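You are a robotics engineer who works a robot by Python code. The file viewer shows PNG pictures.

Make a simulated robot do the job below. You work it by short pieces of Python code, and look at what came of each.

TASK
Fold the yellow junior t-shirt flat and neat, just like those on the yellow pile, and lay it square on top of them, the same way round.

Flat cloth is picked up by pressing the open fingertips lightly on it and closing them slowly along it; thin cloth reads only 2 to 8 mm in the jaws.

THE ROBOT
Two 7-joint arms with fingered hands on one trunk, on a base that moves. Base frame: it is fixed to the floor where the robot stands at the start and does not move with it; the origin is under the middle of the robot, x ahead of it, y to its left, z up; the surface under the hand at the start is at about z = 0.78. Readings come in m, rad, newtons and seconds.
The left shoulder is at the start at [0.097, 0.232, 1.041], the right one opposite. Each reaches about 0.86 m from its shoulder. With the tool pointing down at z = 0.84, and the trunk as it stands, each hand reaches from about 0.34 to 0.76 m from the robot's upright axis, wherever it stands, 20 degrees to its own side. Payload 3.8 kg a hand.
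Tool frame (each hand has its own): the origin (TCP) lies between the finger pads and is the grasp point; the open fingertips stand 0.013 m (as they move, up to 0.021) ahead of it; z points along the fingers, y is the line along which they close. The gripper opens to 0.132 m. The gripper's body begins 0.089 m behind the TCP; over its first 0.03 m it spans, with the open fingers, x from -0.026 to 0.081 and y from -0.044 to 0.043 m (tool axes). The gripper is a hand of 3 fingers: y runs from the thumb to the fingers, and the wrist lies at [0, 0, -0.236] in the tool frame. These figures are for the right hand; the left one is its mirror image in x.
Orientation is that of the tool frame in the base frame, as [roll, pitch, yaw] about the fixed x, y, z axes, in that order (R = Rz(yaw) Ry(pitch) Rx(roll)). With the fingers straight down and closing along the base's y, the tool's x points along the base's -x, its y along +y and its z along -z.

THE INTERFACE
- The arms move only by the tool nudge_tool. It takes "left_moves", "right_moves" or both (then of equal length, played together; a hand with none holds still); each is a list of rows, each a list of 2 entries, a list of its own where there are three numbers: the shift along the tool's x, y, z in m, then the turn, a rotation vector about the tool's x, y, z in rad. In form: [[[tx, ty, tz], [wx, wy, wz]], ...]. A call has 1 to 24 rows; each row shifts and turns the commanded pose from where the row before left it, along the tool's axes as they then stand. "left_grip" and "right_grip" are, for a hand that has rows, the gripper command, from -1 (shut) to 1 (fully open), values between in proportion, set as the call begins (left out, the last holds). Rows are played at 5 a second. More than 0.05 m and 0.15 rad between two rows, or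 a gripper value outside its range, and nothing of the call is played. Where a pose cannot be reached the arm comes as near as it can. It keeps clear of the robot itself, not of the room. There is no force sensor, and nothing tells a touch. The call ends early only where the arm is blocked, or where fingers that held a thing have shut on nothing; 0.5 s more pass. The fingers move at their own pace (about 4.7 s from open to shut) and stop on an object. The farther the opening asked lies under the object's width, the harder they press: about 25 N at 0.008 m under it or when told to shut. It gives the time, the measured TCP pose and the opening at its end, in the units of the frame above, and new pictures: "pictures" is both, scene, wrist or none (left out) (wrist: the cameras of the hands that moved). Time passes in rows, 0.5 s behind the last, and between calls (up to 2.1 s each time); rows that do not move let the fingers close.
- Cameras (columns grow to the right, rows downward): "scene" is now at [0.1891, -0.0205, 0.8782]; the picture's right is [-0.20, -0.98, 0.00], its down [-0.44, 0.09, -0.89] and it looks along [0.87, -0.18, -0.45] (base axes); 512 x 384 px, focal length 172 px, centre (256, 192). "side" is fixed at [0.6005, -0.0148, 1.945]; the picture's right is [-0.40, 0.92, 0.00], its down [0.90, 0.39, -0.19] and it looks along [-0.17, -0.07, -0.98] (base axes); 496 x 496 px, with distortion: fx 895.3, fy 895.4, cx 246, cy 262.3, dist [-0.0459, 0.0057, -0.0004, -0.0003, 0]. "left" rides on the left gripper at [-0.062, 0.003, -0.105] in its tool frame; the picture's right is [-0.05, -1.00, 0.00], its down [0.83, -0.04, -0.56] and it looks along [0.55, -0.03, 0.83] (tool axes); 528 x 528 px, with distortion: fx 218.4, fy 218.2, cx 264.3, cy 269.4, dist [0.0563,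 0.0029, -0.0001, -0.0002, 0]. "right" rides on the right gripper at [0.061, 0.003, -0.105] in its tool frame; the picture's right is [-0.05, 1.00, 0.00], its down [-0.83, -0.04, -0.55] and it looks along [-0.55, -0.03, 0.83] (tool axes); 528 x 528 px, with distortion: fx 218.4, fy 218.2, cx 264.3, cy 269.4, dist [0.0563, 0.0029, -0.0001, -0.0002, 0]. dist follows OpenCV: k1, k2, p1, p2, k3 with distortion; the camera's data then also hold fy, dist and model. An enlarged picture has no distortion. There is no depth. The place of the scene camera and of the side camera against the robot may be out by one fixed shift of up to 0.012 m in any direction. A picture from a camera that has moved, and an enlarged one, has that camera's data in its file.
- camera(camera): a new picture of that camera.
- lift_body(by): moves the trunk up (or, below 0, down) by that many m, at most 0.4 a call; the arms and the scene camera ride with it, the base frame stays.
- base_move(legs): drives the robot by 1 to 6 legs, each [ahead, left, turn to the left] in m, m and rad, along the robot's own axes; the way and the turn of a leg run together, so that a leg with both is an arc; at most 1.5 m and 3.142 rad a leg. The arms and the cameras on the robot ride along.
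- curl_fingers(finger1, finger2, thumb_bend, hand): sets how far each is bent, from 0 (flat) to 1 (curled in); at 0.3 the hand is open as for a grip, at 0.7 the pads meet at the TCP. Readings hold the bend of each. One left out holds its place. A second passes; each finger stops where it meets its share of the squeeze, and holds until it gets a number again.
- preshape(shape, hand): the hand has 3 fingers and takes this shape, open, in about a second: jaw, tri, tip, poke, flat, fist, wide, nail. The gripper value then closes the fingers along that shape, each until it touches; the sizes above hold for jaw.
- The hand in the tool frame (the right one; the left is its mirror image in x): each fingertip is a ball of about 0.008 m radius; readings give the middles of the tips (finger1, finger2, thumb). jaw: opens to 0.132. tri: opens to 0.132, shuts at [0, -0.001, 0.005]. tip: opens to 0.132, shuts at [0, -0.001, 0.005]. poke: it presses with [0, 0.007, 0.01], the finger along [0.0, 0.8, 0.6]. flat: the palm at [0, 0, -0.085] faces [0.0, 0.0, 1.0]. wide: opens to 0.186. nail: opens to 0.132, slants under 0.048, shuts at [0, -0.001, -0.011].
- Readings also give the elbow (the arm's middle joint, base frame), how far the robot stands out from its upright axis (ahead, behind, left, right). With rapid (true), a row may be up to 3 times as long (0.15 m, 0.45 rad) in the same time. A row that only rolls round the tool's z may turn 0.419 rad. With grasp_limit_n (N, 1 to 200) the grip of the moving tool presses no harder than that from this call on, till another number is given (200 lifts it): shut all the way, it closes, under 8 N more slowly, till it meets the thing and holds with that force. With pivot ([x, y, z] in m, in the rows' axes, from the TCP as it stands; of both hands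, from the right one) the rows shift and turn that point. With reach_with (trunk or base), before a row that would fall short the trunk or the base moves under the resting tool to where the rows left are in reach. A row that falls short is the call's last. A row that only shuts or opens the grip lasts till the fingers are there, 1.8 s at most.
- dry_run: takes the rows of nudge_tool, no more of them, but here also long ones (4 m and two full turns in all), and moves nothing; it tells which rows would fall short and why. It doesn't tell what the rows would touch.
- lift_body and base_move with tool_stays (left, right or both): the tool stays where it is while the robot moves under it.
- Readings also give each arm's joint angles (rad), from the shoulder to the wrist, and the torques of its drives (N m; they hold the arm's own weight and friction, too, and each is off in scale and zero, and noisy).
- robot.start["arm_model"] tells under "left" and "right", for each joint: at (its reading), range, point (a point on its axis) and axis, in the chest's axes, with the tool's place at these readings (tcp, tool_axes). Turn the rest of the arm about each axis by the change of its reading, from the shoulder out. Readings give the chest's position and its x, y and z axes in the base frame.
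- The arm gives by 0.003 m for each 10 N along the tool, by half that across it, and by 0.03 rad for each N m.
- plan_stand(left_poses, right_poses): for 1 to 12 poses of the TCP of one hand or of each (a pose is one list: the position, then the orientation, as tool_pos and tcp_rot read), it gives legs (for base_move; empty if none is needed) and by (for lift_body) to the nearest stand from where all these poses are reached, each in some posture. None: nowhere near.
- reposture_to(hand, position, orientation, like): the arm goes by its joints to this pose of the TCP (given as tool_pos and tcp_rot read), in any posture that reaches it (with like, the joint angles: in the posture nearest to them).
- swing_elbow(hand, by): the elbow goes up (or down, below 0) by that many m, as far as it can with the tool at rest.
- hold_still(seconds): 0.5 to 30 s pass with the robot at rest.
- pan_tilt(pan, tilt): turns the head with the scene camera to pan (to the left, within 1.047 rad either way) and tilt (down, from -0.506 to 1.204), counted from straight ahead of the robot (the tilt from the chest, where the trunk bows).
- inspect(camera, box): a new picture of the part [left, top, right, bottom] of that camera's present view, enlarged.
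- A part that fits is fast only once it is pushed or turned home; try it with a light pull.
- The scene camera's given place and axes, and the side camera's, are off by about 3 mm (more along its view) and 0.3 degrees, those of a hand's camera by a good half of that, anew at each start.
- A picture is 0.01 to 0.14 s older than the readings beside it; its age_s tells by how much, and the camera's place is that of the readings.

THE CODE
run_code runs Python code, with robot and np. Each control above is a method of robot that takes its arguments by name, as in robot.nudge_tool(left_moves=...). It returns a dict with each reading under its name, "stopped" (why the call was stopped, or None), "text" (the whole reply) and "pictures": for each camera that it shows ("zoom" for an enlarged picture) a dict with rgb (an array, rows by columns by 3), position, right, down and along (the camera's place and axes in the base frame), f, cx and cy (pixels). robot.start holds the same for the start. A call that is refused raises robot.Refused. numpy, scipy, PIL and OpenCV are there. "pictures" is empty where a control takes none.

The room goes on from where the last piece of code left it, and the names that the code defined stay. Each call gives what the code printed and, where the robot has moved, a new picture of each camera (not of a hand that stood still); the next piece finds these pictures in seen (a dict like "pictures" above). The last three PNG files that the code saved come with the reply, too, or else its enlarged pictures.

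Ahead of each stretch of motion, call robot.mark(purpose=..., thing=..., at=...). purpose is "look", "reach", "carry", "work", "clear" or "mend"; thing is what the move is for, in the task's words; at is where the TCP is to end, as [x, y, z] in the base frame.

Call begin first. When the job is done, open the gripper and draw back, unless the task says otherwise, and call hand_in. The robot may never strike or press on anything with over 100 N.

Request:
begin()

```text
The code runs in /workdir/runs/start0.
clock: 0.0
left_tool_pos: [0.4968, 0.1015, 0.9812]
left_tcp_rot: [-3.138, 0.007, 3.14]
left_grip_width: 0.1319
left_shape: jaw
left_bend: [0.3, 0.3, 0.3]
left_fingertips: [[-0.0124, 0.0741, 0.0049], [0.0125, 0.0739, 0.0054], [0.0002, -0.0746, 0.0037]]
left_joint angles: [2.428, 1.058, -1.398, 1.695, -1.159, 1.688, -0.379]
left_joint torques: [17.01, 4.4, 6.23, -1.79, 0.19, -0.07, 0.12]
left_elbow: [0.3621, 0.3658, 1.169]
right_tool_pos: [0.3946, -0.1978, 0.9774]
right_tcp_rot: [-3.137, -0.007, 3.136]
right_grip_width: 0.1319
right_shape: jaw
right_bend: [0.3, 0.3, 0.3]
right_fingertips: [[0.0127, 0.074, 0.0052], [-0.0116, 0.0735, 0.0049], [0.0002, -0.0742, 0.0037]]
right_joint angles: [2.772, 1.464, -1.765, 2.149, -0.995, 1.557, 2.747]
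right_joint torques: [9.12, -1.04, 4.58, -3.13, -0.04, -0.02, -0.04]
right_elbow: [0.2579, -0.462, 1.204]
trunk travel left (down, up): [-0.328, 0.153]
robot x, y, heading: [0.0013, -0.0028, 0.002]
stands out: [0.58, 0.28, 0.43, 0.53]
chest position: [0.0506, 0.0001, 1.0283]
chest axes: [[0.8599, 0.0, -0.5105], [0.0, 1.0, 0.0], [0.5105, 0.0, 0.8599]]
head pan, tilt: [-0.201, 0.468]
at 0 s; pictures: scene, right, left, side
```

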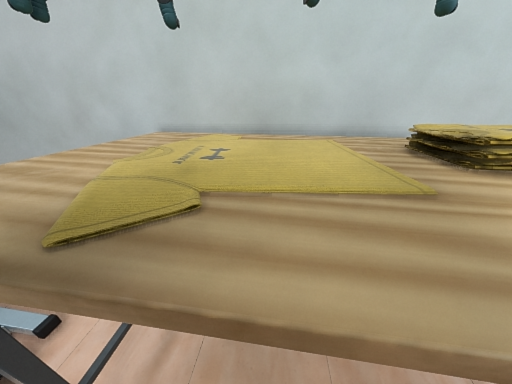

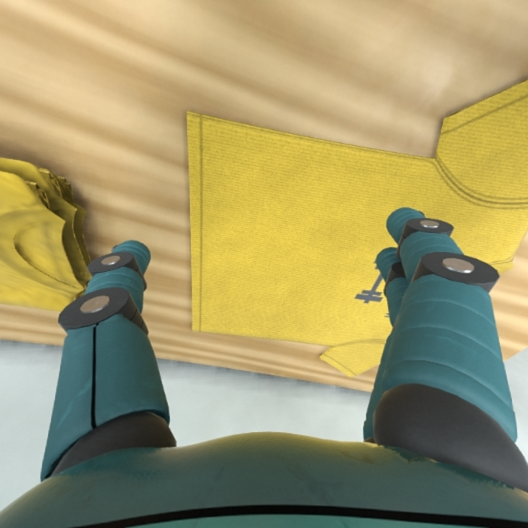

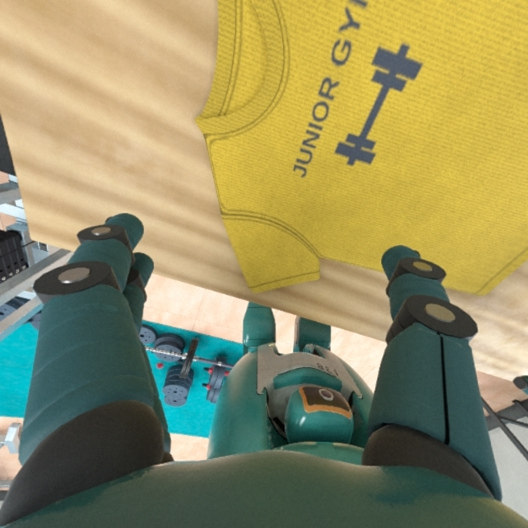

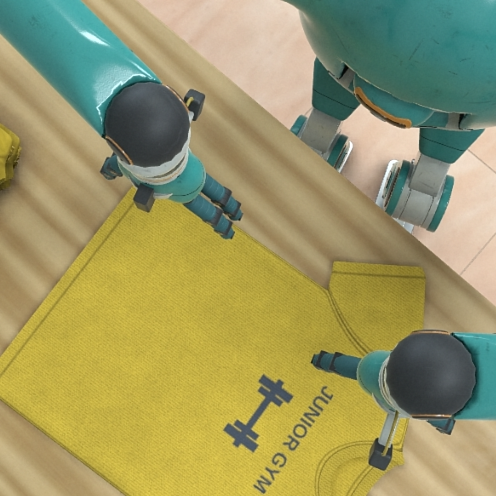

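```python
import numpy as np, cv2
from PIL import Image
S=robot.start
print(S.keys())
for k,v in S['pictures'].items():
    print(k,{a:(b if a!='rgb' else b.shape) for a,b in v.items()})
print(S['arm_model'])
r=robot.inspect(camera='scene',box=[384,100,512,196])
print(r.keys())
r=robot.inspect(camera='right',box=[0,140,176,316])
r=robot.inspect(camera='side',box=[0,100,110,210])
```

```text
dict_keys(['stopped', 'text', 'clock', 'left_tool_pos', 'left_tcp_rot', 'left_grip_width', 'left_shape', 'left_bend', 'left_fingertips', 'left_joint angles', 'left_joint torques', 'left_elbow', 'right_tool_pos', 'right_tcp_rot', 'right_grip_width', 'right_shape', 'right_bend', 'right_fingertips', 'right_joint angles', 'right_joint torques', 'right_elbow', 'trunk travel left (down, up)', 'robot x, y, heading', 'stands out', 'chest position', 'chest axes', 'head pan, tilt', 'pictures', 'arm_model'])
scene {'position': array([ 0.1891, -0.0205,  0.8782]), 'right': array([-0.2   , -0.9798,  0.    ]), 'down': array([-0.4425,  0.0903, -0.8922]), 'along': array([ 0.8742, -0.1784, -0.4516]), 'f': 171.6, 'cx': 256.0, 'cy': 192.0, 'age_s': 0.028, 'rgb': (384, 512, 3)}
right {'position': array([ 0.3336, -0.1931,  1.0838]), 'right': array([ 0.0548,  0.9985, -0.0039]), 'down': array([ 0.8351, -0.0437,  0.5483]), 'along': array([ 0.5473, -0.0333, -0.8363]), 'f': 218.4, 'cx': 264.3, 'cy': 269.4, 'fy': 218.2, 'dist': array([ 0.0563,  0.0029, -0.0001, -0.0002,  0.    ]), 'model': 'radial', 'age_s': 0.033, 'rgb': (528, 528, 3)}
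left {'position': array([0.5575, 0.1055, 1.0866]), 'right': array([ 0.0525, -0.9986,  0.0035]), 'down': array([-0.8338, -0.042 ,  0.5504]), 'along': array([-0.5495, -0.0318, -0.8349]), 'f': 218.4, 'cx': 264.3, 'cy': 269.4, 'fy': 218.2, 'dist': array([ 0.0563,  0.0029, -0.0001, -0.0002,  0.    ]), 'model': 'radial', 'age_s': 0.054, 'rgb': (528, 528, 3)}
side {'position': array([ 0.6005, -0.0148,  1.945 ]), 'right': array([-0.3981,  0.9173,  0.    ]), 'down': array([ 0.9012,  0.3911, -0.1866]), 'along': array([-0.1712, -0.0743, -0.9824]), 'f': 895.3, 'cx': 246.0, 'cy': 262.3, 'fy': 895.4, 'dist': array([-0.0459,  0.0057, -0.0004, -0.0003,  0.    ]), 'model': 'radial', 'age_s': 0.042, 'rgb': (496, 496, 3)}
{'left': {'at': [2.42845, 1.05749, -1.39766, 1.69524, -1.15872, 1.68738, -0.37821], 'range': [[-1.15192, 2.96706], [-0.40143, 2.56563], [-2.56563, 2.56563], [0.03491, 2.51327], [-2.86234, 2.86234], [-2.00713, 2.00713], [-3.00197, 3.00197]], 'point': [[0.02, 0.1739, 0.0], [0.0333, 0.2323, 0.0342], [0.0793, 0.2801, 0.1046], [0.1958, 0.3659, 0.2803], [0.2349, 0.2893, 0.3309], [0.2857, 0.1026, 0.3899], [0.3141, 0.1023, 0.3428]], 'axis': [[0.0, -0.9553, -0.2955], [-0.7563, -0.1934, 0.6251], [-0.4753, -0.4941, -0.728], [0.8224, 0.0444, -0.5672], [-0.2511, 0.9229, -0.2918], [0.7971, 0.3682, 0.4786], [-0.5162, 0.0043, 0.8565]], 'slides': [False, False, False, False, False, False, False], 'tcp': [0.4077, 0.1015, 0.1875], 'tool_axes': [[-0.8565, 0.0012, -0.5162], [0.0033, 1.0, -0.0031], [0.5162, -0.0043, -0.8565]]}, 'right': {'at': [2.77211, 1.46503, -1.76418, 2.14902, -0.99554, 1.55736, 2.74662], 'range': [[-1.15192, 2.96706], [-0.40143, 2.56563], [-2.56563, 2.56563], [0.03491, 2.51327], [-2.86234, 2.86234], [-2.00713, 2.00713], [-3.00197, 3.00197]], 'point': [[0.02, -0.1739, 0.0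], [0.0274, -0.2313, 0.0377], [0.0412, -0.3056, 0.0979], [0.0883, -0.4615, 0.257], [0.1328, -0.3832, 0.2997], [0.2026, -0.1968, 0.3363], [0.2303, -0.197, 0.2888]], 'axis': [[0.0, -0.9553, 0.2955], [0.9325, -0.1067, -0.3451], [0.1426, -0.769, 0.6231], [-0.8513, 0.2259, 0.4735], [0.3449, 0.9211, 0.1808], [-0.7949, 0.3891, -0.4656], [0.5038, -0.0046, -0.8638]], 'slides': [False, False, False, False, False, False, False], 'tcp': [0.3217, -0.1979, 0.1321], 'tool_axes': [[-0.8638, 0.0047, -0.5038], [0.0063, 1.0, -0.0016], [0.5038, -0.0046, -0.8638]]}}
dict_keys(['stopped', 'text', '4.00 times; it has an f, cx and cy of its own', 'pictures'])
at 0 s; pictures: 002_zoom.png, 003_zoom.png, 004_zoom.png
```

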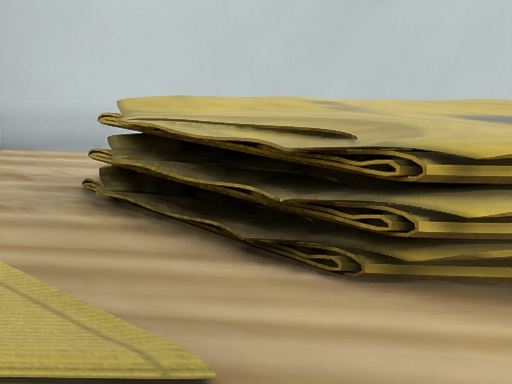

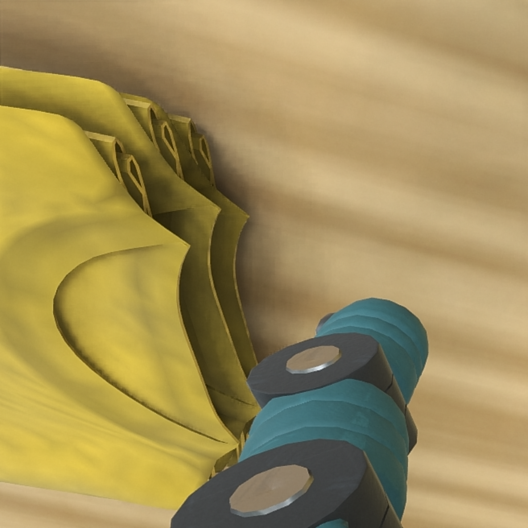

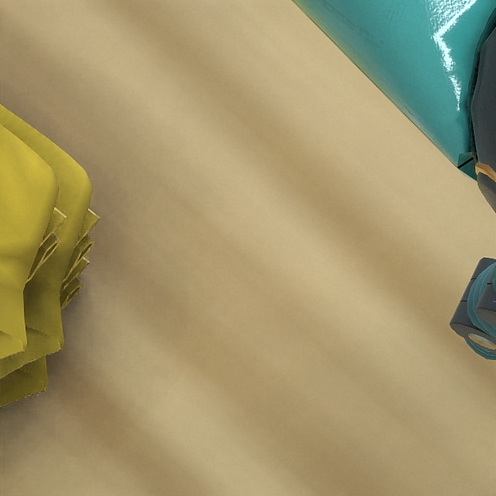

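```python
import numpy as np, cv2, pickle
from PIL import Image
from scipy.spatial.transform import Rotation as Rot
def ray(c,u,v):
    fx=c['f']; fy=c.get('fy',fx)
    if 'dist' in c and c['dist'] is not None:
        K=np.array([[fx,0,c['cx']],[0,fy,c['cy']],[0,0,1.]])
        x,y=cv2.undistortPoints(np.array([[[u,v]]],float),K,np.array(c['dist'],float))[0,0]
    else:
        x=(u-c['cx'])/fx; y=(v-c['cy'])/fy
    d=x*np.array(c['right'])+y*np.array(c['down'])+np.array(c['along'])
    return d/np.linalg.norm(d)
def hit(c,u,v,z=0.78):
    d=ray(c,u,v); p=np.array(c['position']); return p+d*(z-p[2])/d[2]
def proj(c,P):
    P=np.atleast_2d(np.array(P,float))-np.array(c['position'])
    x=P@np.array(c['right']); y=P@np.array(c['down']); z=P@np.array(c['along'])
    zz=np.where(z>1e-3,z,np.nan)
    x=x/zz;y=y/zz
    if 'dist' in c and c['dist'] is not None:
        k1,k2,p1,p2,k3=c['dist']; r2=x*x+y*y
        rad=1+k1*r2+k2*r2**2+k3*r2**3
        x,y=x*rad+2*p1*x*y+p2*(r2+2*x*x), y*rad+p1*(r2+2*y*y)+2*p2*x*y
    return np.stack([c['f']*x+c['cx'],c.get('fy',c['f'])*y+c['cy']],1)
def tri(obs):
    A=np.zeros((3,3));b=np.zeros(3)
    for c,u,v in obs:
        d=ray(c,u,v);M=np.eye(3)-np.outer(d,d);A+=M;b+=M@np.array(c['position'])
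    P=np.linalg.solve(A,b)
    return P,[np.round(proj(c,P)[0]-[u,v],1) for c,u,v in obs]
def ortho(c,z=0.78,xr=(0.2,0.95),yr=(-0.75,0.4),res=0.001,grid=0.05):
    # top view: up=+x, left=+y
    xs=np.arange(xr[1],xr[0],-res); ys=np.arange(yr[1],yr[0],-res)
    X,Y=np.meshgrid(xs,ys,indexing='ij')
    uv=proj(c,np.stack([X.ravel(),Y.ravel(),np.full(X.size,z)],1))
    uv=np.nan_to_num(uv,nan=-100).astype(np.float32)
    im=cv2.remap(c['rgb'],uv[:,0].reshape(X.shape),uv[:,1].reshape(X.shape),cv2.INTER_CUBIC)
    im=np.ascontiguousarray(im)
    if grid:
        ov=im.copy()
        for x in np.arange(np.ceil(xr[0]/grid)*grid,xr[1],grid):
            r=int(round((xr[1]-x)/res)); cv2.line(ov,(0,r),(im.shape[1],r),(255,0,0),1)
        for y in np.arange(np.ceil(yr[0]/grid)*grid,yr[1],grid):
            q=int(round((yr[1]-y)/res)); cv2.line(ov,(q,0),(q,im.shape[0]),(255,0,0),1)
        im=cv2.addWeighted(im,0.75,ov,0.25,0)
        for x in np.arange(np.ceil(xr[0]/grid)*grid,xr[1],grid):
            r=int(round((xr[1]-x)/res)); cv2.putText(im,'%.2f'%x,(2,r-2),cv2.FONT_HERSHEY_SIMPLEX,0.4,(255,0,0),1)
        for y in np.arange(np.ceil(yr[0]/grid)*grid,yr[1],grid):
            q=int(round((yr[1]-y)/res)); cv2.putText(im,'%.2f'%y,(q+2,12),cv2.FONT_HERSHEY_SIMPLEX,0.4,(255,0,0),1)
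    return im
def save(im,n): Image.fromarray(im).save(n)
np.set_printoptions(precision=4,suppress=True,linewidth=160)
P0=S['pictures']
robot.mark(purpose='look',thing='yellow pile')
r=robot.pan_tilt(pan=-0.9,tilt=0.1)
print(r['text'])
sc1=r['pictures']['scene']
save(ortho(P0['side']),'o_side.png');save(ortho(P0['right']),'o_right.png');save(ortho(P0['left']),'o_left.png')
```

```text
clock: 1.3
left_tool_pos: [0.4968, 0.1014, 0.9812]
left_tcp_rot: [-3.138, 0.007, 3.14]
left_grip_width: 0.1319
left_shape: jaw
left_bend: [0.3, 0.3, 0.3]
left_fingertips: [[-0.0124, 0.0741, 0.0049], [0.0125, 0.0739, 0.0054], [0.0002, -0.0746, 0.0037]]
left_joint angles: [2.428, 1.058, -1.398, 1.695, -1.159, 1.688, -0.379]
left_joint torques: [17.21, 4.19, 6.26, -1.73, 0.2, -0.08, 0.08]
left_elbow: [0.3621, 0.3658, 1.169]
right_tool_pos: [0.3946, -0.1978, 0.9774]
right_tcp_rot: [-3.137, -0.007, 3.136]
right_grip_width: 0.1319
right_shape: jaw
right_bend: [0.3, 0.3, 0.3]
right_fingertips: [[0.0127, 0.074, 0.0052], [-0.0116, 0.0735, 0.0049], [0.0002, -0.0742, 0.0037]]
right_joint angles: [2.772, 1.464, -1.765, 2.149, -0.995, 1.557, 2.747]
right_joint torques: [9.21, -1.13, 4.73, -3.3, -0.02, -0.01, -0.04]
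right_elbow: [0.2581, -0.4611, 1.204]
trunk travel left (down, up): [-0.328, 0.153]
robot x, y, heading: [0.0013, -0.0028, 0.002]
stands out: [0.58, 0.28, 0.43, 0.53]
chest position: [0.0506, 0.0001, 1.0283]
chest axes: [[0.8599, 0.0, -0.5105], [0.0, 1.0, 0.0], [0.5105, 0.0, 0.8599]]
head pan, tilt: [-0.6, 0.099]
cut short: leg 1
at 1 s; pictures: scene, side, o_side.png, o_right.png, o_left.png
```

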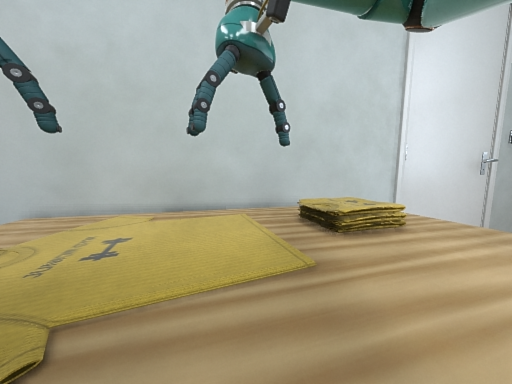

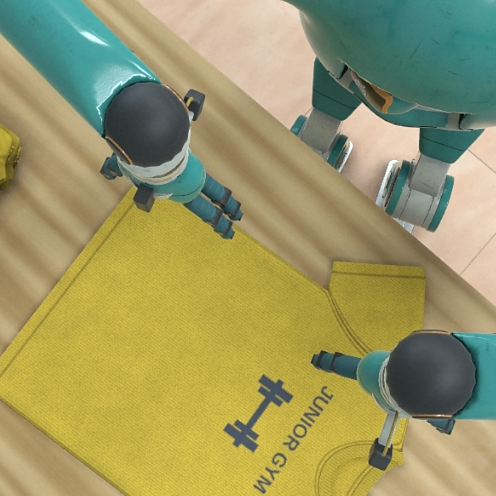

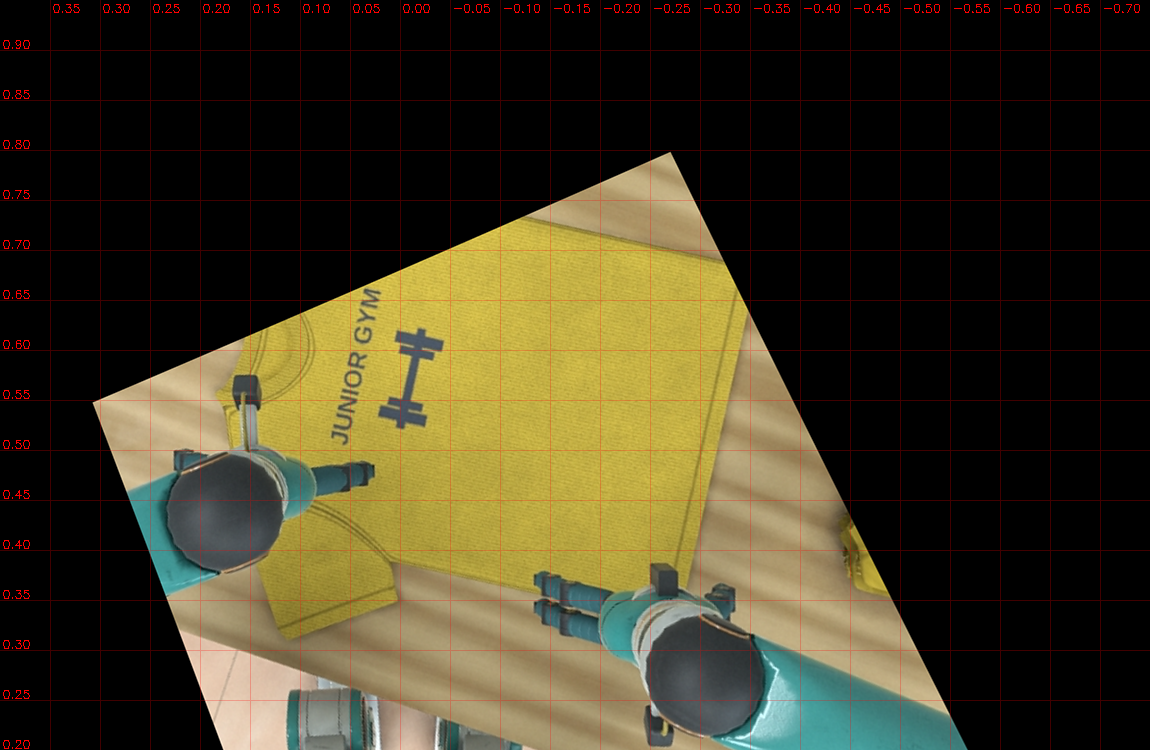

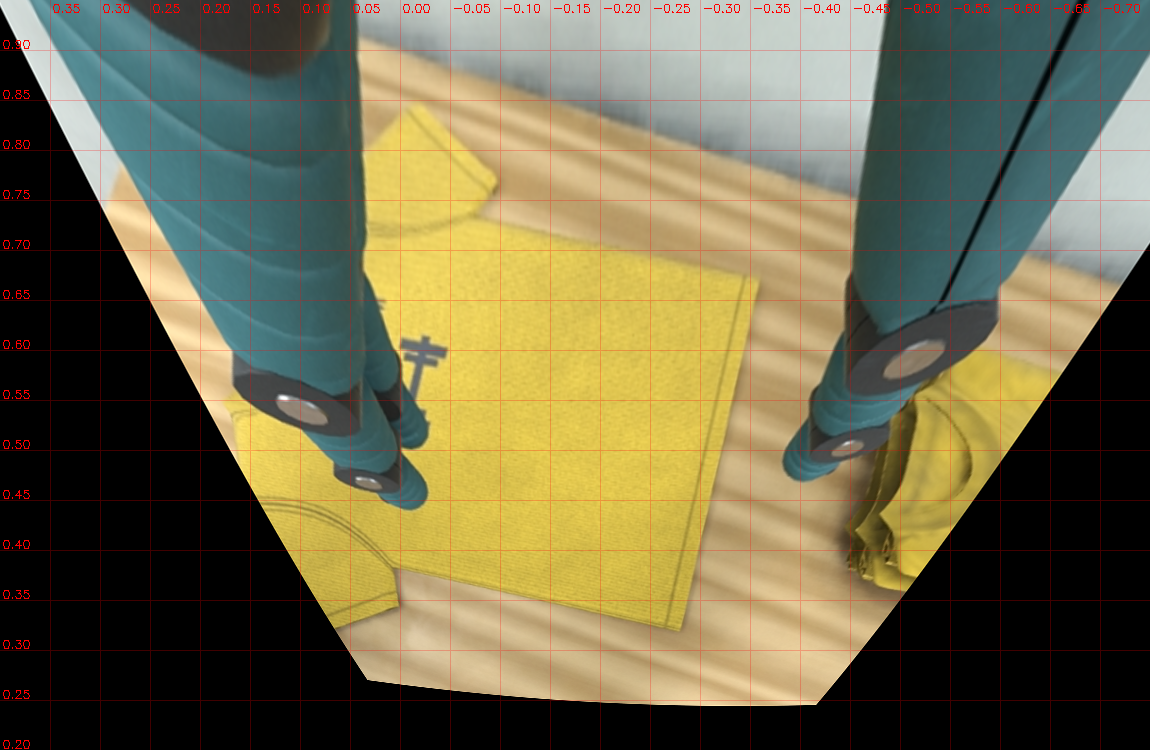

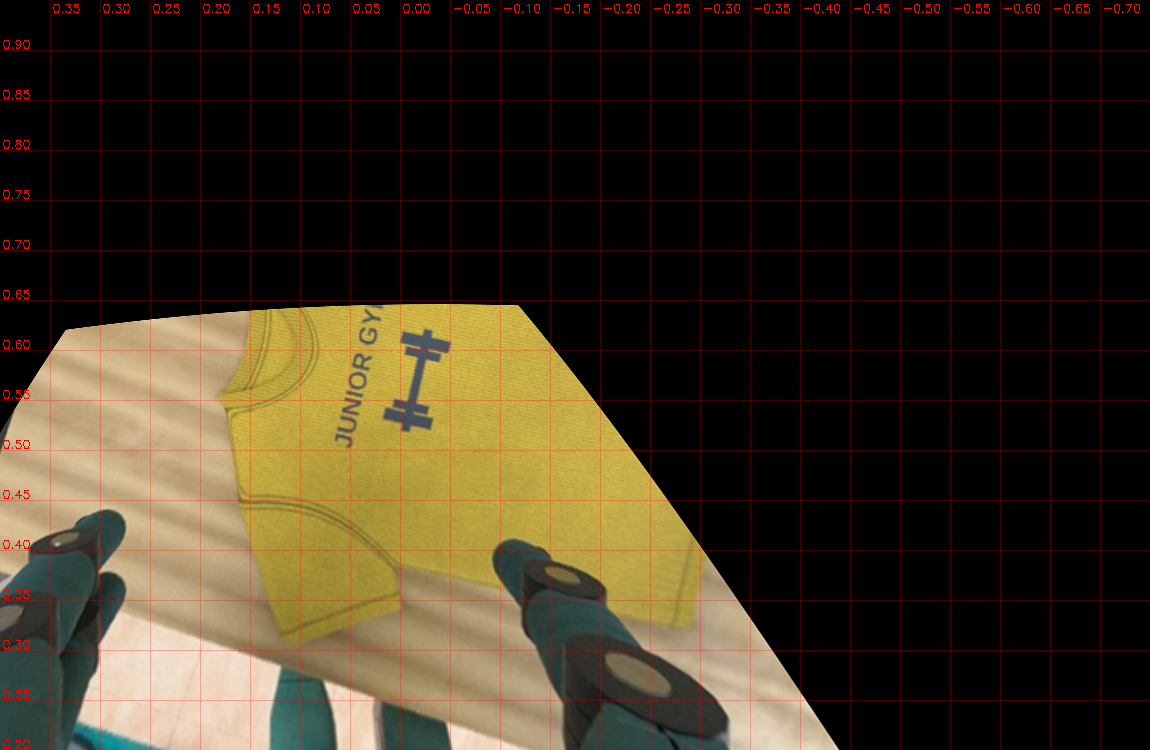

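```python
z1=robot.inspect(camera='scene',box=[288,170,416,266])['pictures']['zoom']
z2=robot.inspect(camera='scene',box=[290,186,360,238])['pictures']['zoom']
z3=robot.inspect(camera='scene',box=[340,186,410,238])['pictures']['zoom']
for n,z in (('a',z1),('b',z2),('c',z3)):
    save(cv2.resize(z['rgb'],None,fx=2.2,fy=2.2,interpolation=cv2.INTER_CUBIC),f'z{n}.png')
print({a:b for a,b in sc1.items() if a!='rgb'})
```

```text
{'position': array([ 0.1747, -0.0588,  0.9168]), 'right': array([-0.5651, -0.8251,  0.    ]), 'down': array([-0.0816,  0.0559, -0.9951]), 'along': array([ 0.821 , -0.5623, -0.0989]), 'f': 171.6, 'cx': 256.0, 'cy': 192.0, 'age_s': 0.028}
at 1 s; pictures: za.png, zb.png, zc.png
```

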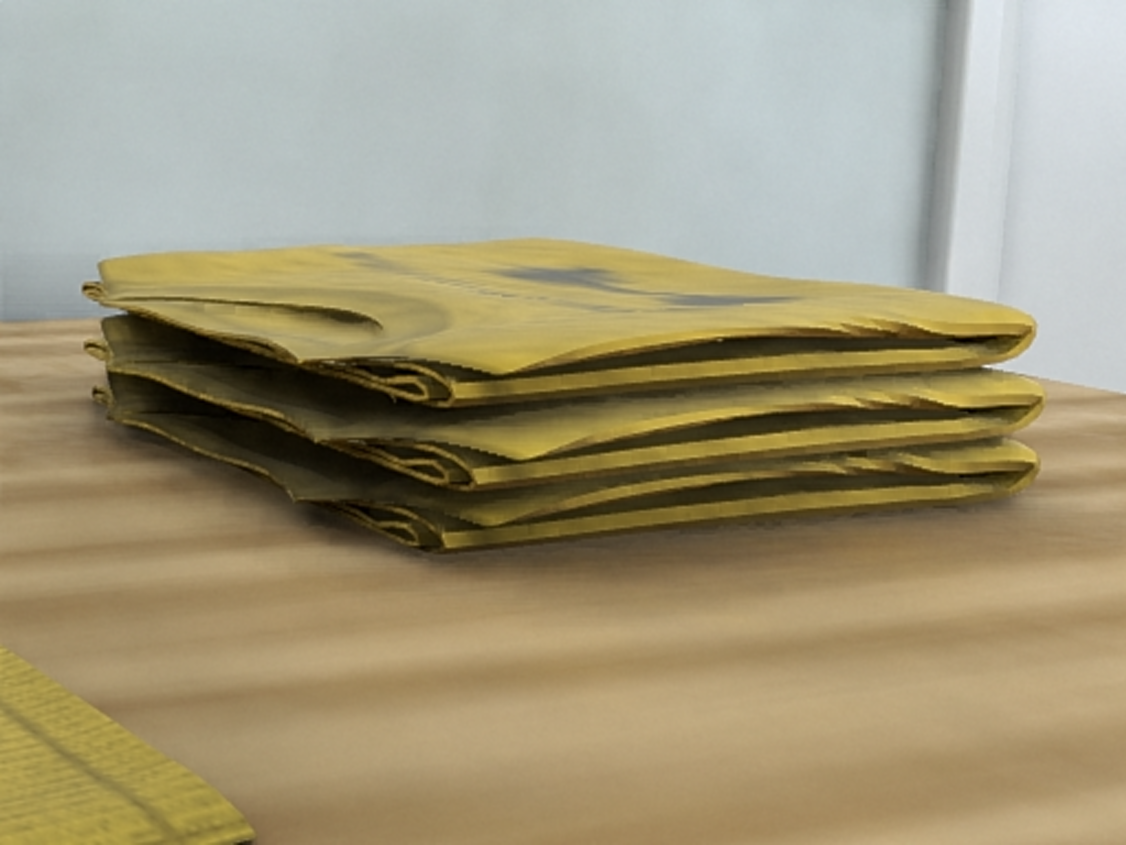

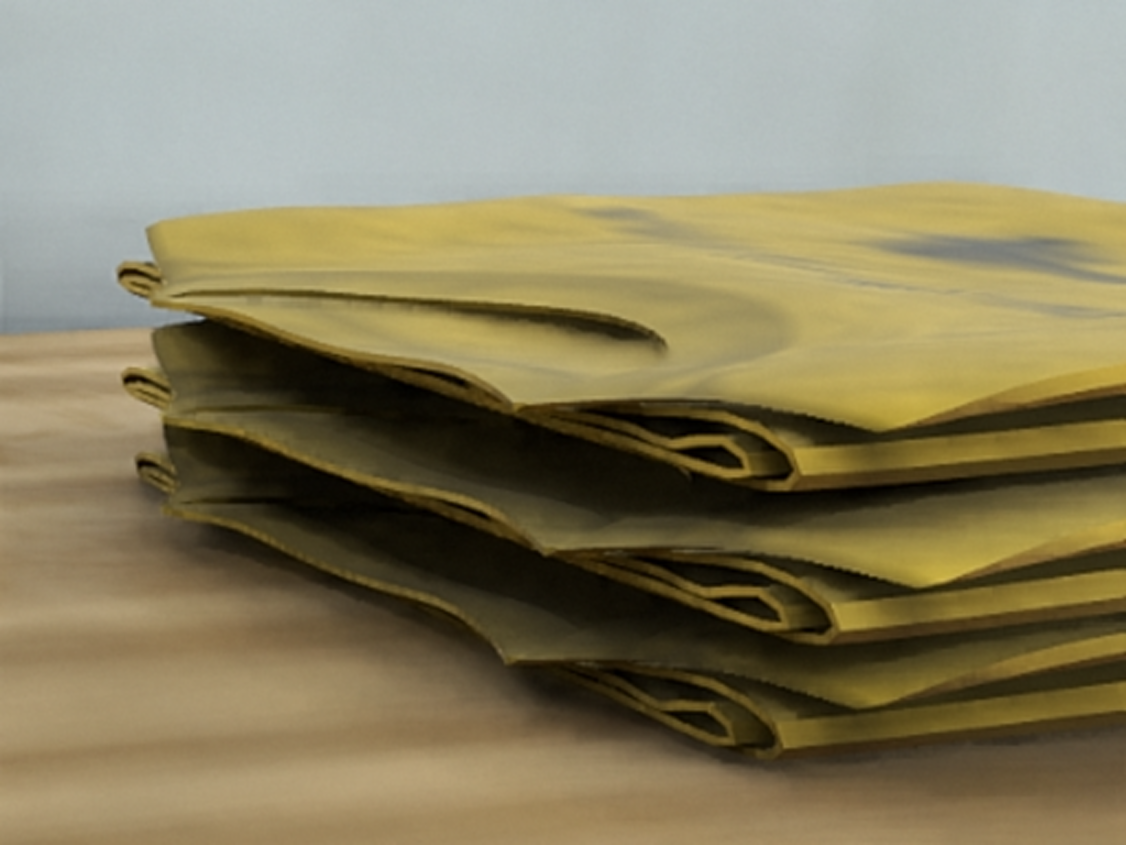

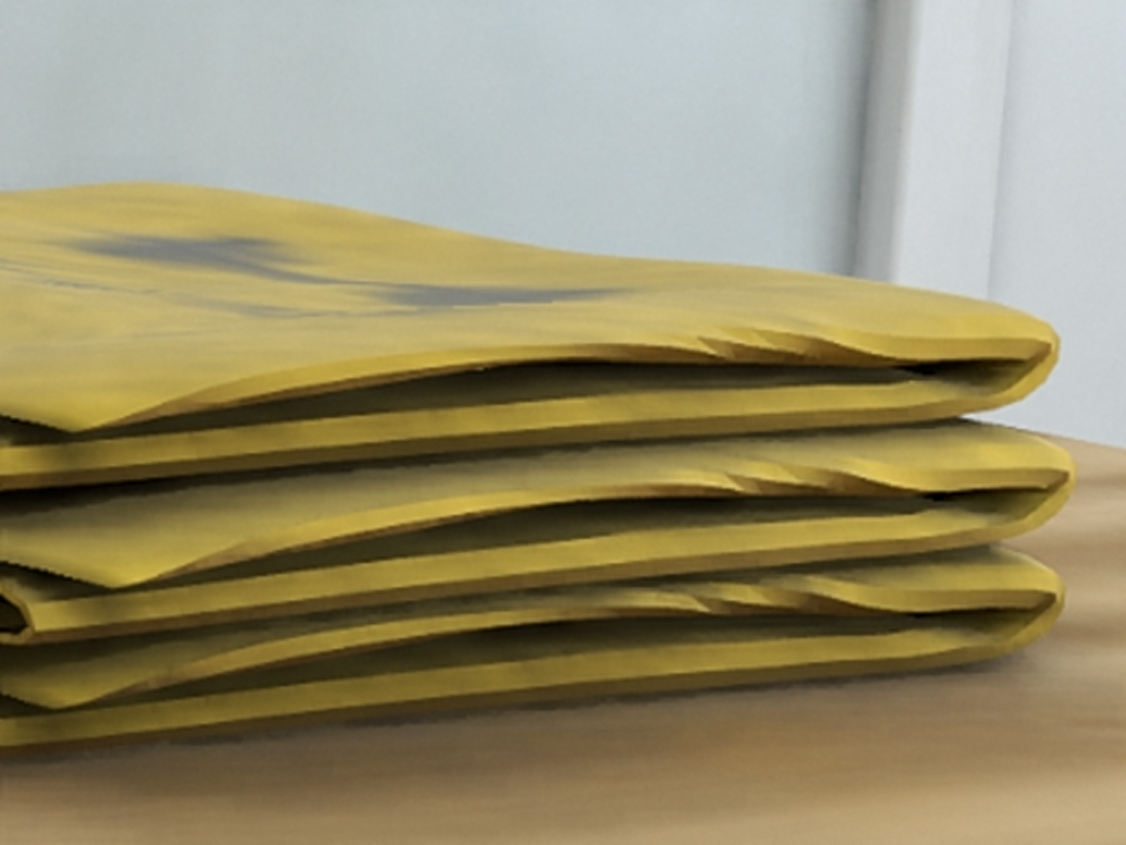

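```python
z4=robot.inspect(camera='left',box=[180,0,330,150])['pictures']['zoom']
z5=robot.inspect(camera='side',box=[300,390,406,496])['pictures']['zoom']
z6=robot.inspect(camera='scene',box=[0,210,90,290])['pictures']['zoom']
for n,z in (('a',z4),('b',z5),('c',z6)):
    save(cv2.resize(z['rgb'],None,fx=2,fy=2,interpolation=cv2.INTER_CUBIC),f'z{n}.png')
```

```text
at 1 s; pictures: za.png, zb.png, zc.png
```

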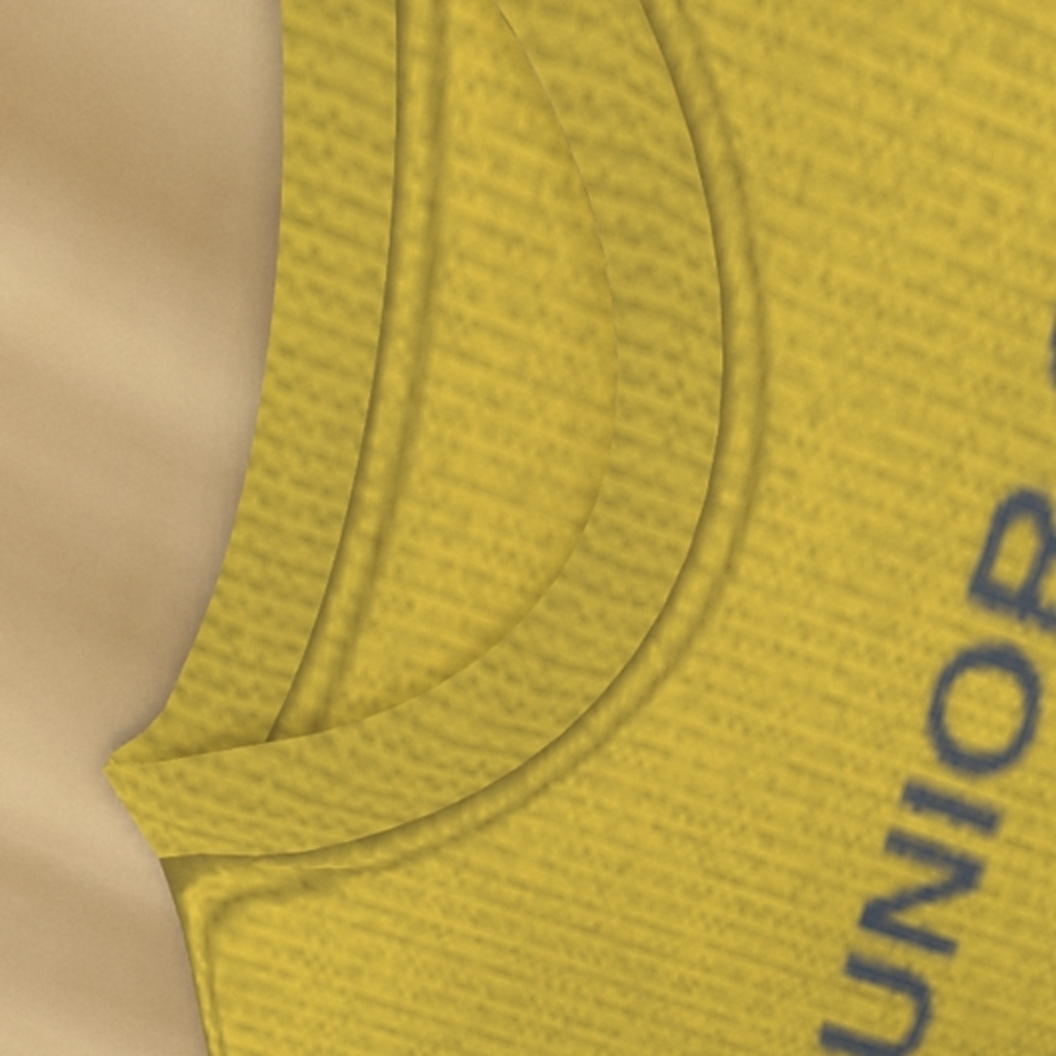

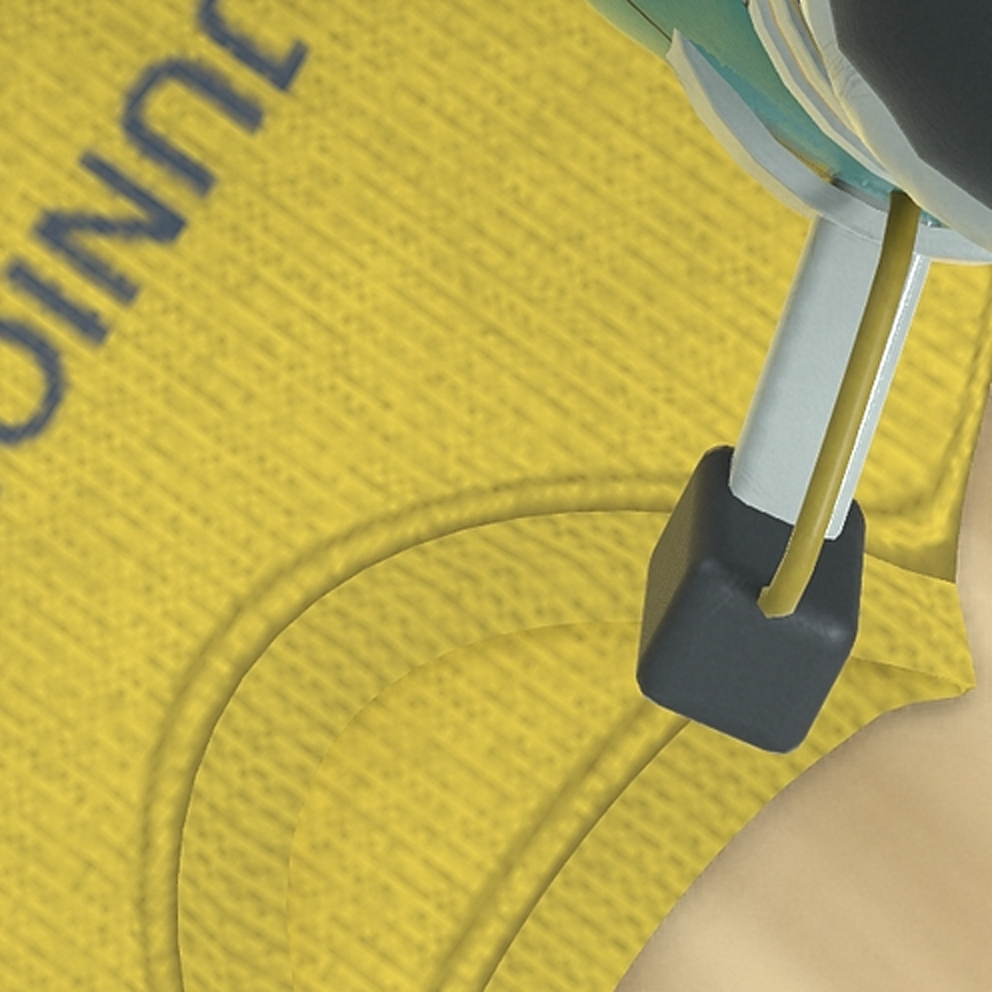

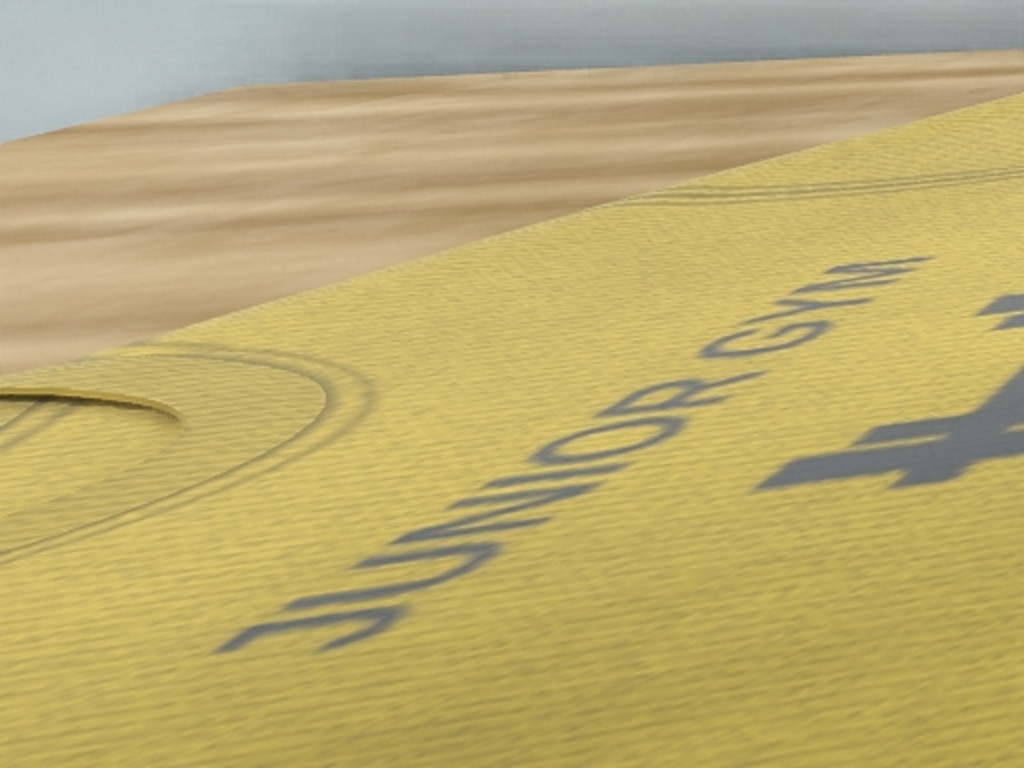

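```python
import time
def zoom(cam,box,name=None,k=2):
    z=robot.inspect(camera=cam,box=[int(b) for b in box])['pictures']['zoom']
    if name: save(cv2.resize(z['rgb'],None,fx=k,fy=k,interpolation=cv2.INTER_CUBIC),name)
    return z
zr=zoom('right',[150,60,528,438],'za.png')
zl=zoom('left',[150,0,528,378],'zb.png')
zs=zoom('side',[0,0,496,496],'zc.png')
```

```text
at 1 s; pictures: za.png, zb.png, zc.png
```

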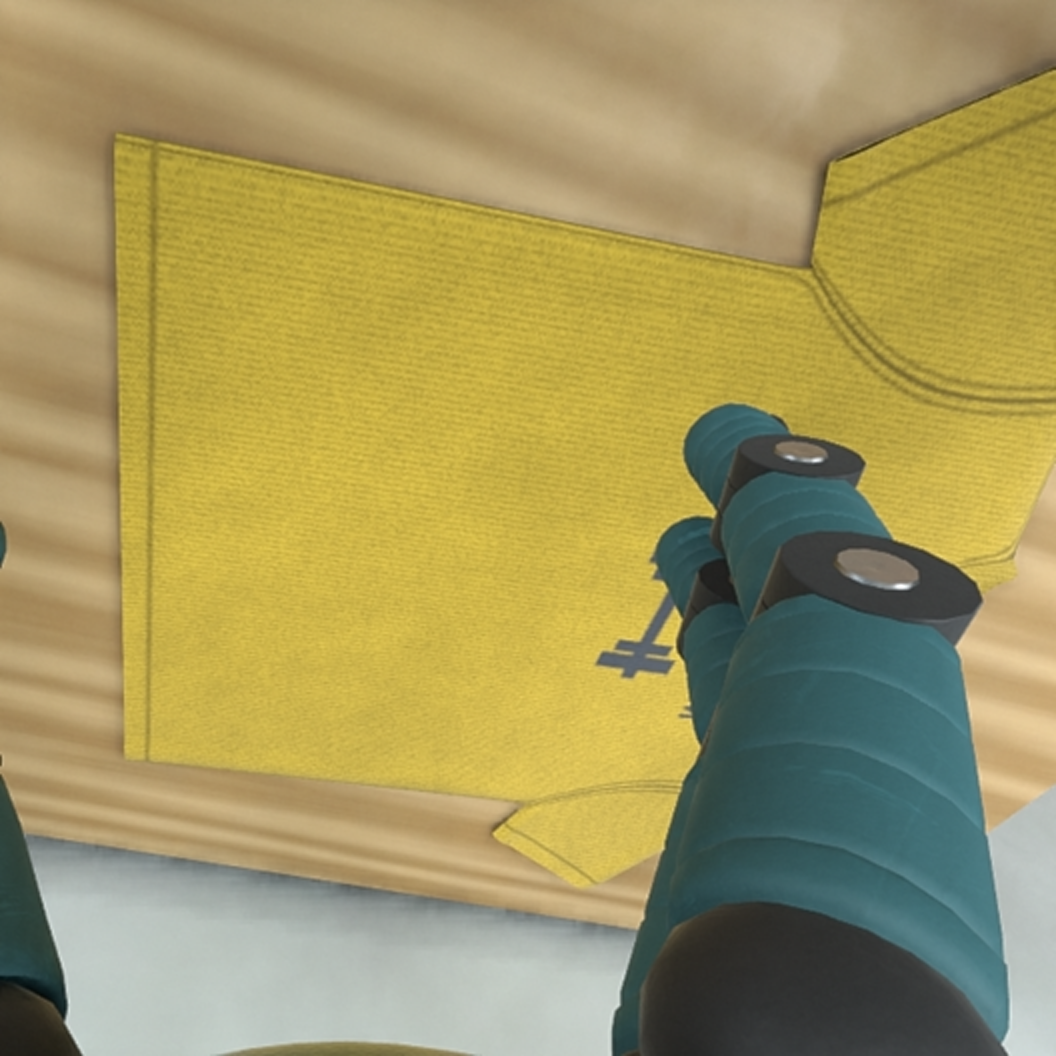

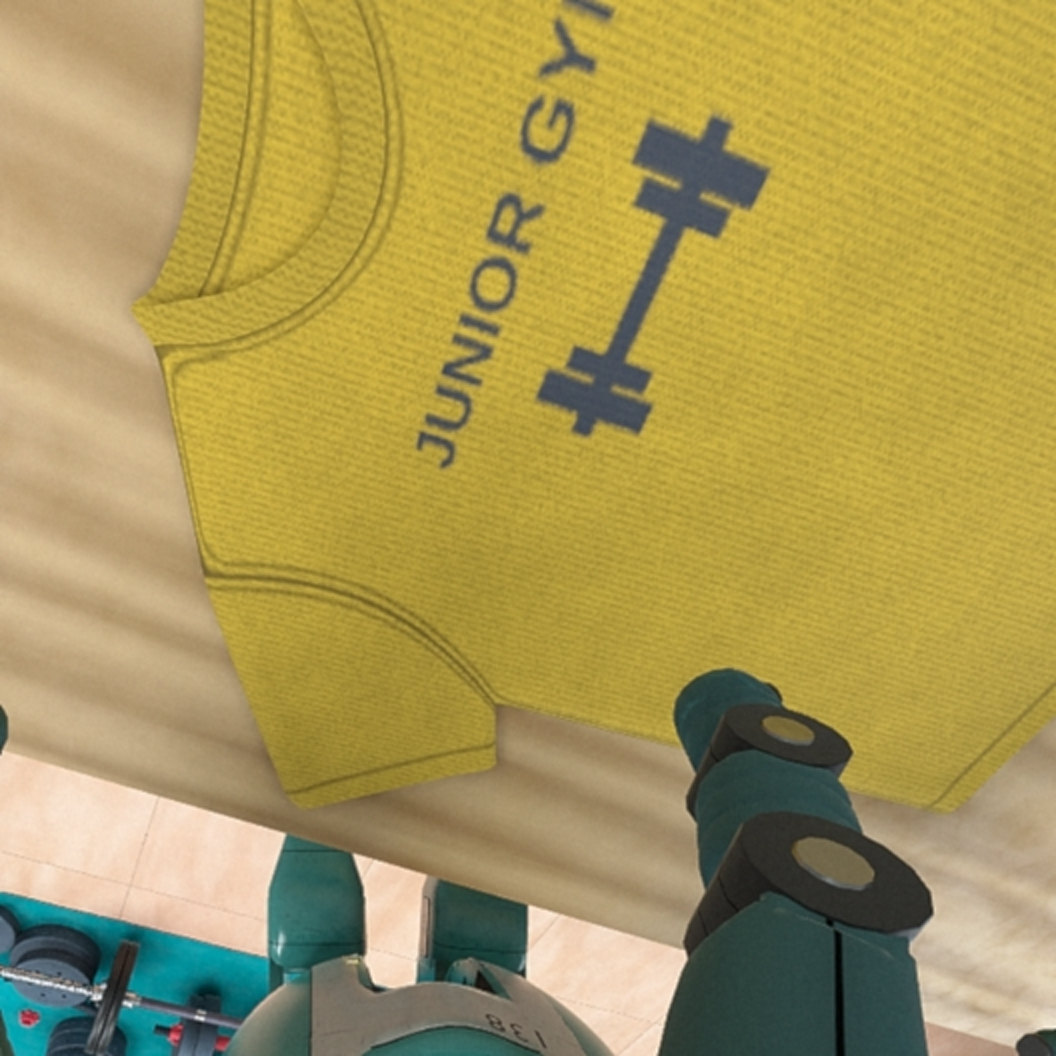

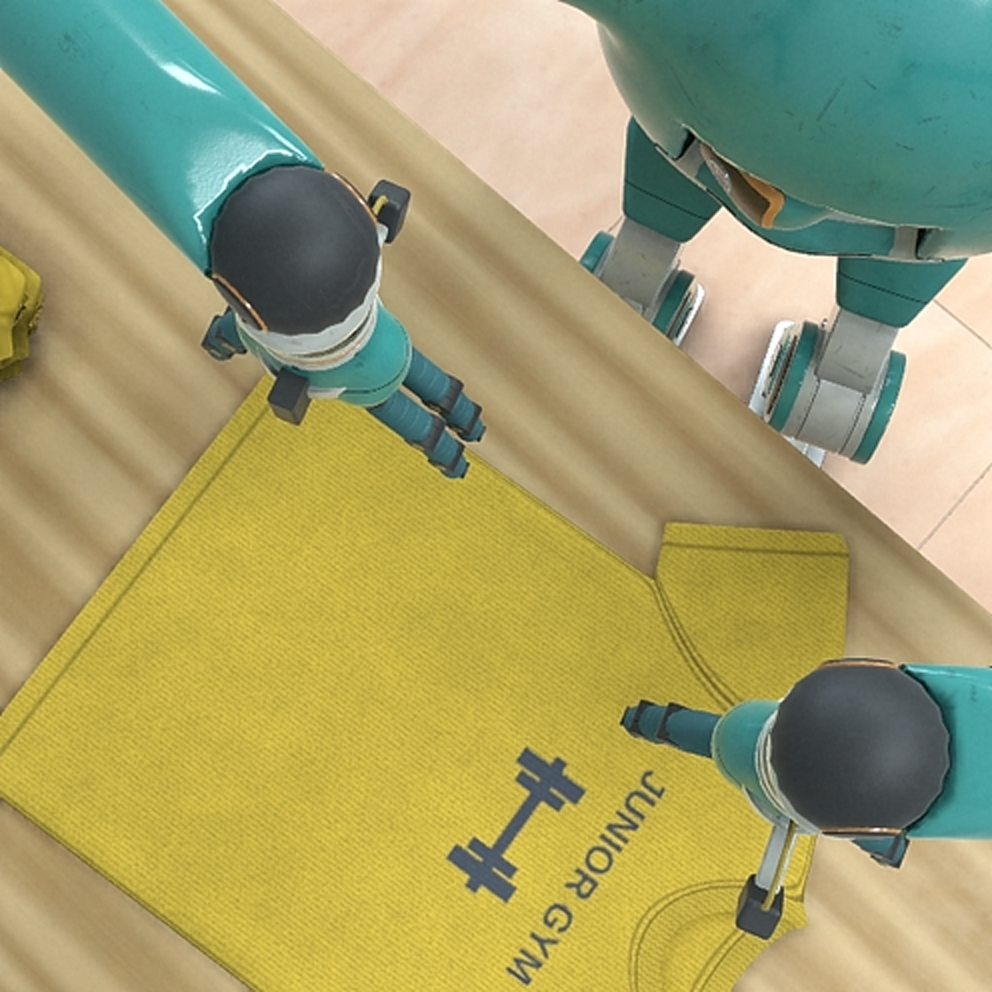

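```python
def o(c,u,v,k=2): return (c,(u+0.5)/k-0.5,(v+0.5)/k-0.5)
F={
'hemN':[o(zr,116,134),o(zl,952,811),(P0['scene'],437,194),(sc1,316,264)],
'armN':[o(zr,812,267),o(zl,497,703),o(zs,655,580)],
'cuffNlo':[o(zr,830,161),o(zl,495,763),o(zs,666,522)],
'cuffNtop':[o(zl,301,809),o(zs,847,533),(P0['scene'],42,243)],
'neckN':[o(zr,1017,573),o(zl,133,305),o(zs,807,927)],
'bar':[o(zr,597,662),o(zl,769,171),o(zs,447,858)],
'hemF':[o(zr,125,758),(sc1,245,213)],
}
for k,v in F.items():
    P,e=tri(v); print(k,P,e); 
    print('    ',[hit(*a,z=0.783)[:2] for a in v])
    print('    hands only',tri(v[:2])[0])
for k,a in dict(armF=o(zr,517,802),cuffFlo=o(zr,493,833),cuffFtop=o(zr,585,888),shN=o(zl,206,578),nseamN=o(zl,160,347)).items():
    print(k,hit(*a,z=0.783))
print('table near',hit(*o(zs,270,0)),hit(*o(zs,991,615)),hit(*o(zl,0,750)),hit(*o(zl,680,948)))
print('table far',hit(*o(zr,0,835)),hit(*o(zr,630,930)),'left',hit(*o(zr,990,830)),hit(*o(zr,1055,783)),hit(P0['left'],35,241),hit(P0['left'],0,108))
```

```text
hemN [ 0.3256 -0.2767  0.7836] [array([3.3, 9. ]), array([-5.6, -0.7]), array([ 3.8, -1.3]), array([ 2.5, -0.6])]
     [array([ 0.3197, -0.278 ]), array([ 0.3243, -0.2849]), array([ 0.3247, -0.27  ]), array([ 0.3273, -0.2732])]
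    hands only [ 0.3229 -0.2799  0.7847]
armN [0.3852 0.0083 0.7807] [array([-0.8,  3.9]), array([-2.6, -0.9]), array([-0.9, -3.2])]
     [array([0.3818, 0.0064]), array([0.3855, 0.006 ]), array([0.3891, 0.0109])]
    hands only [0.3832 0.0063 0.7814]
cuffNlo [0.3465 0.001  0.7821] [array([-0.8,  4.1]), array([-1.4, -0.9]), array([-0.2, -2.8])]
     [array([0.3437, 0.0001]), array([ 0.3459, -0.0005]), array([0.3501, 0.0027])]
    hands only [ 0.3445 -0.0003  0.7824]
cuffNtop [0.3115 0.1123 0.7898] [array([-2. ,  0.2]), array([-2.2, -0.4]), array([-1.3,  0.1])]
     [array([0.3063, 0.11  ]), array([0.3091, 0.1159]), array([0.3209, 0.1217])]
    hands only [0.3114 0.1125 0.7901]
neckN [0.5553 0.1872 0.7707] [array([-2.7,  1.2]), array([-2.8,  0.2]), array([ 0.1, -1.5])]
     [array([0.545 , 0.1743]), array([0.5556, 0.1818]), array([0.5576, 0.1856])]
    hands only [0.5539 0.1858 0.7723]
bar [ 0.607  -0.0456  0.7788] [array([-0.8,  3.1]), array([-7.8,  1.6]), array([-1.3, -2.7])]
     [array([ 0.5982, -0.0474]), array([ 0.6074, -0.0487]), array([ 0.6094, -0.0425])]
    hands only [ 0.6048 -0.0474  0.7801]
hemF [ 0.6644 -0.3523  0.7885] [array([1.8, 0.8]), array([0.8, 0.1])]
     [array([ 0.6688, -0.3573]), array([ 0.6884, -0.3635])]
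    hands only [ 0.6644 -0.3523  0.7885]
armF [ 0.7294 -0.0829  0.783 ]
cuffFlo [ 0.7651 -0.0973  0.783 ]
cuffFtop [ 0.8421 -0.0161  0.783 ]
shN [0.4474 0.1595 0.783 ]
nseamN [0.5421 0.1727 0.783 ]
table near [ 0.1136 -0.3972  0.78  ] [0.3218 0.2236 0.78  ] [0.3387 0.2829 0.78  ] [ 0.1882 -0.1661  0.78  ]
table far [ 0.7533 -0.476   0.78  ] [0.9145 0.0356 0.78  ] left [0.7843 0.2798 0.78  ] [0.7313 0.2987 0.78  ] [0.3886 0.4313 0.78  ] [0.5454 0.3828 0.78  ]
at 1 s; pictures: none, as the robot has not moved
```

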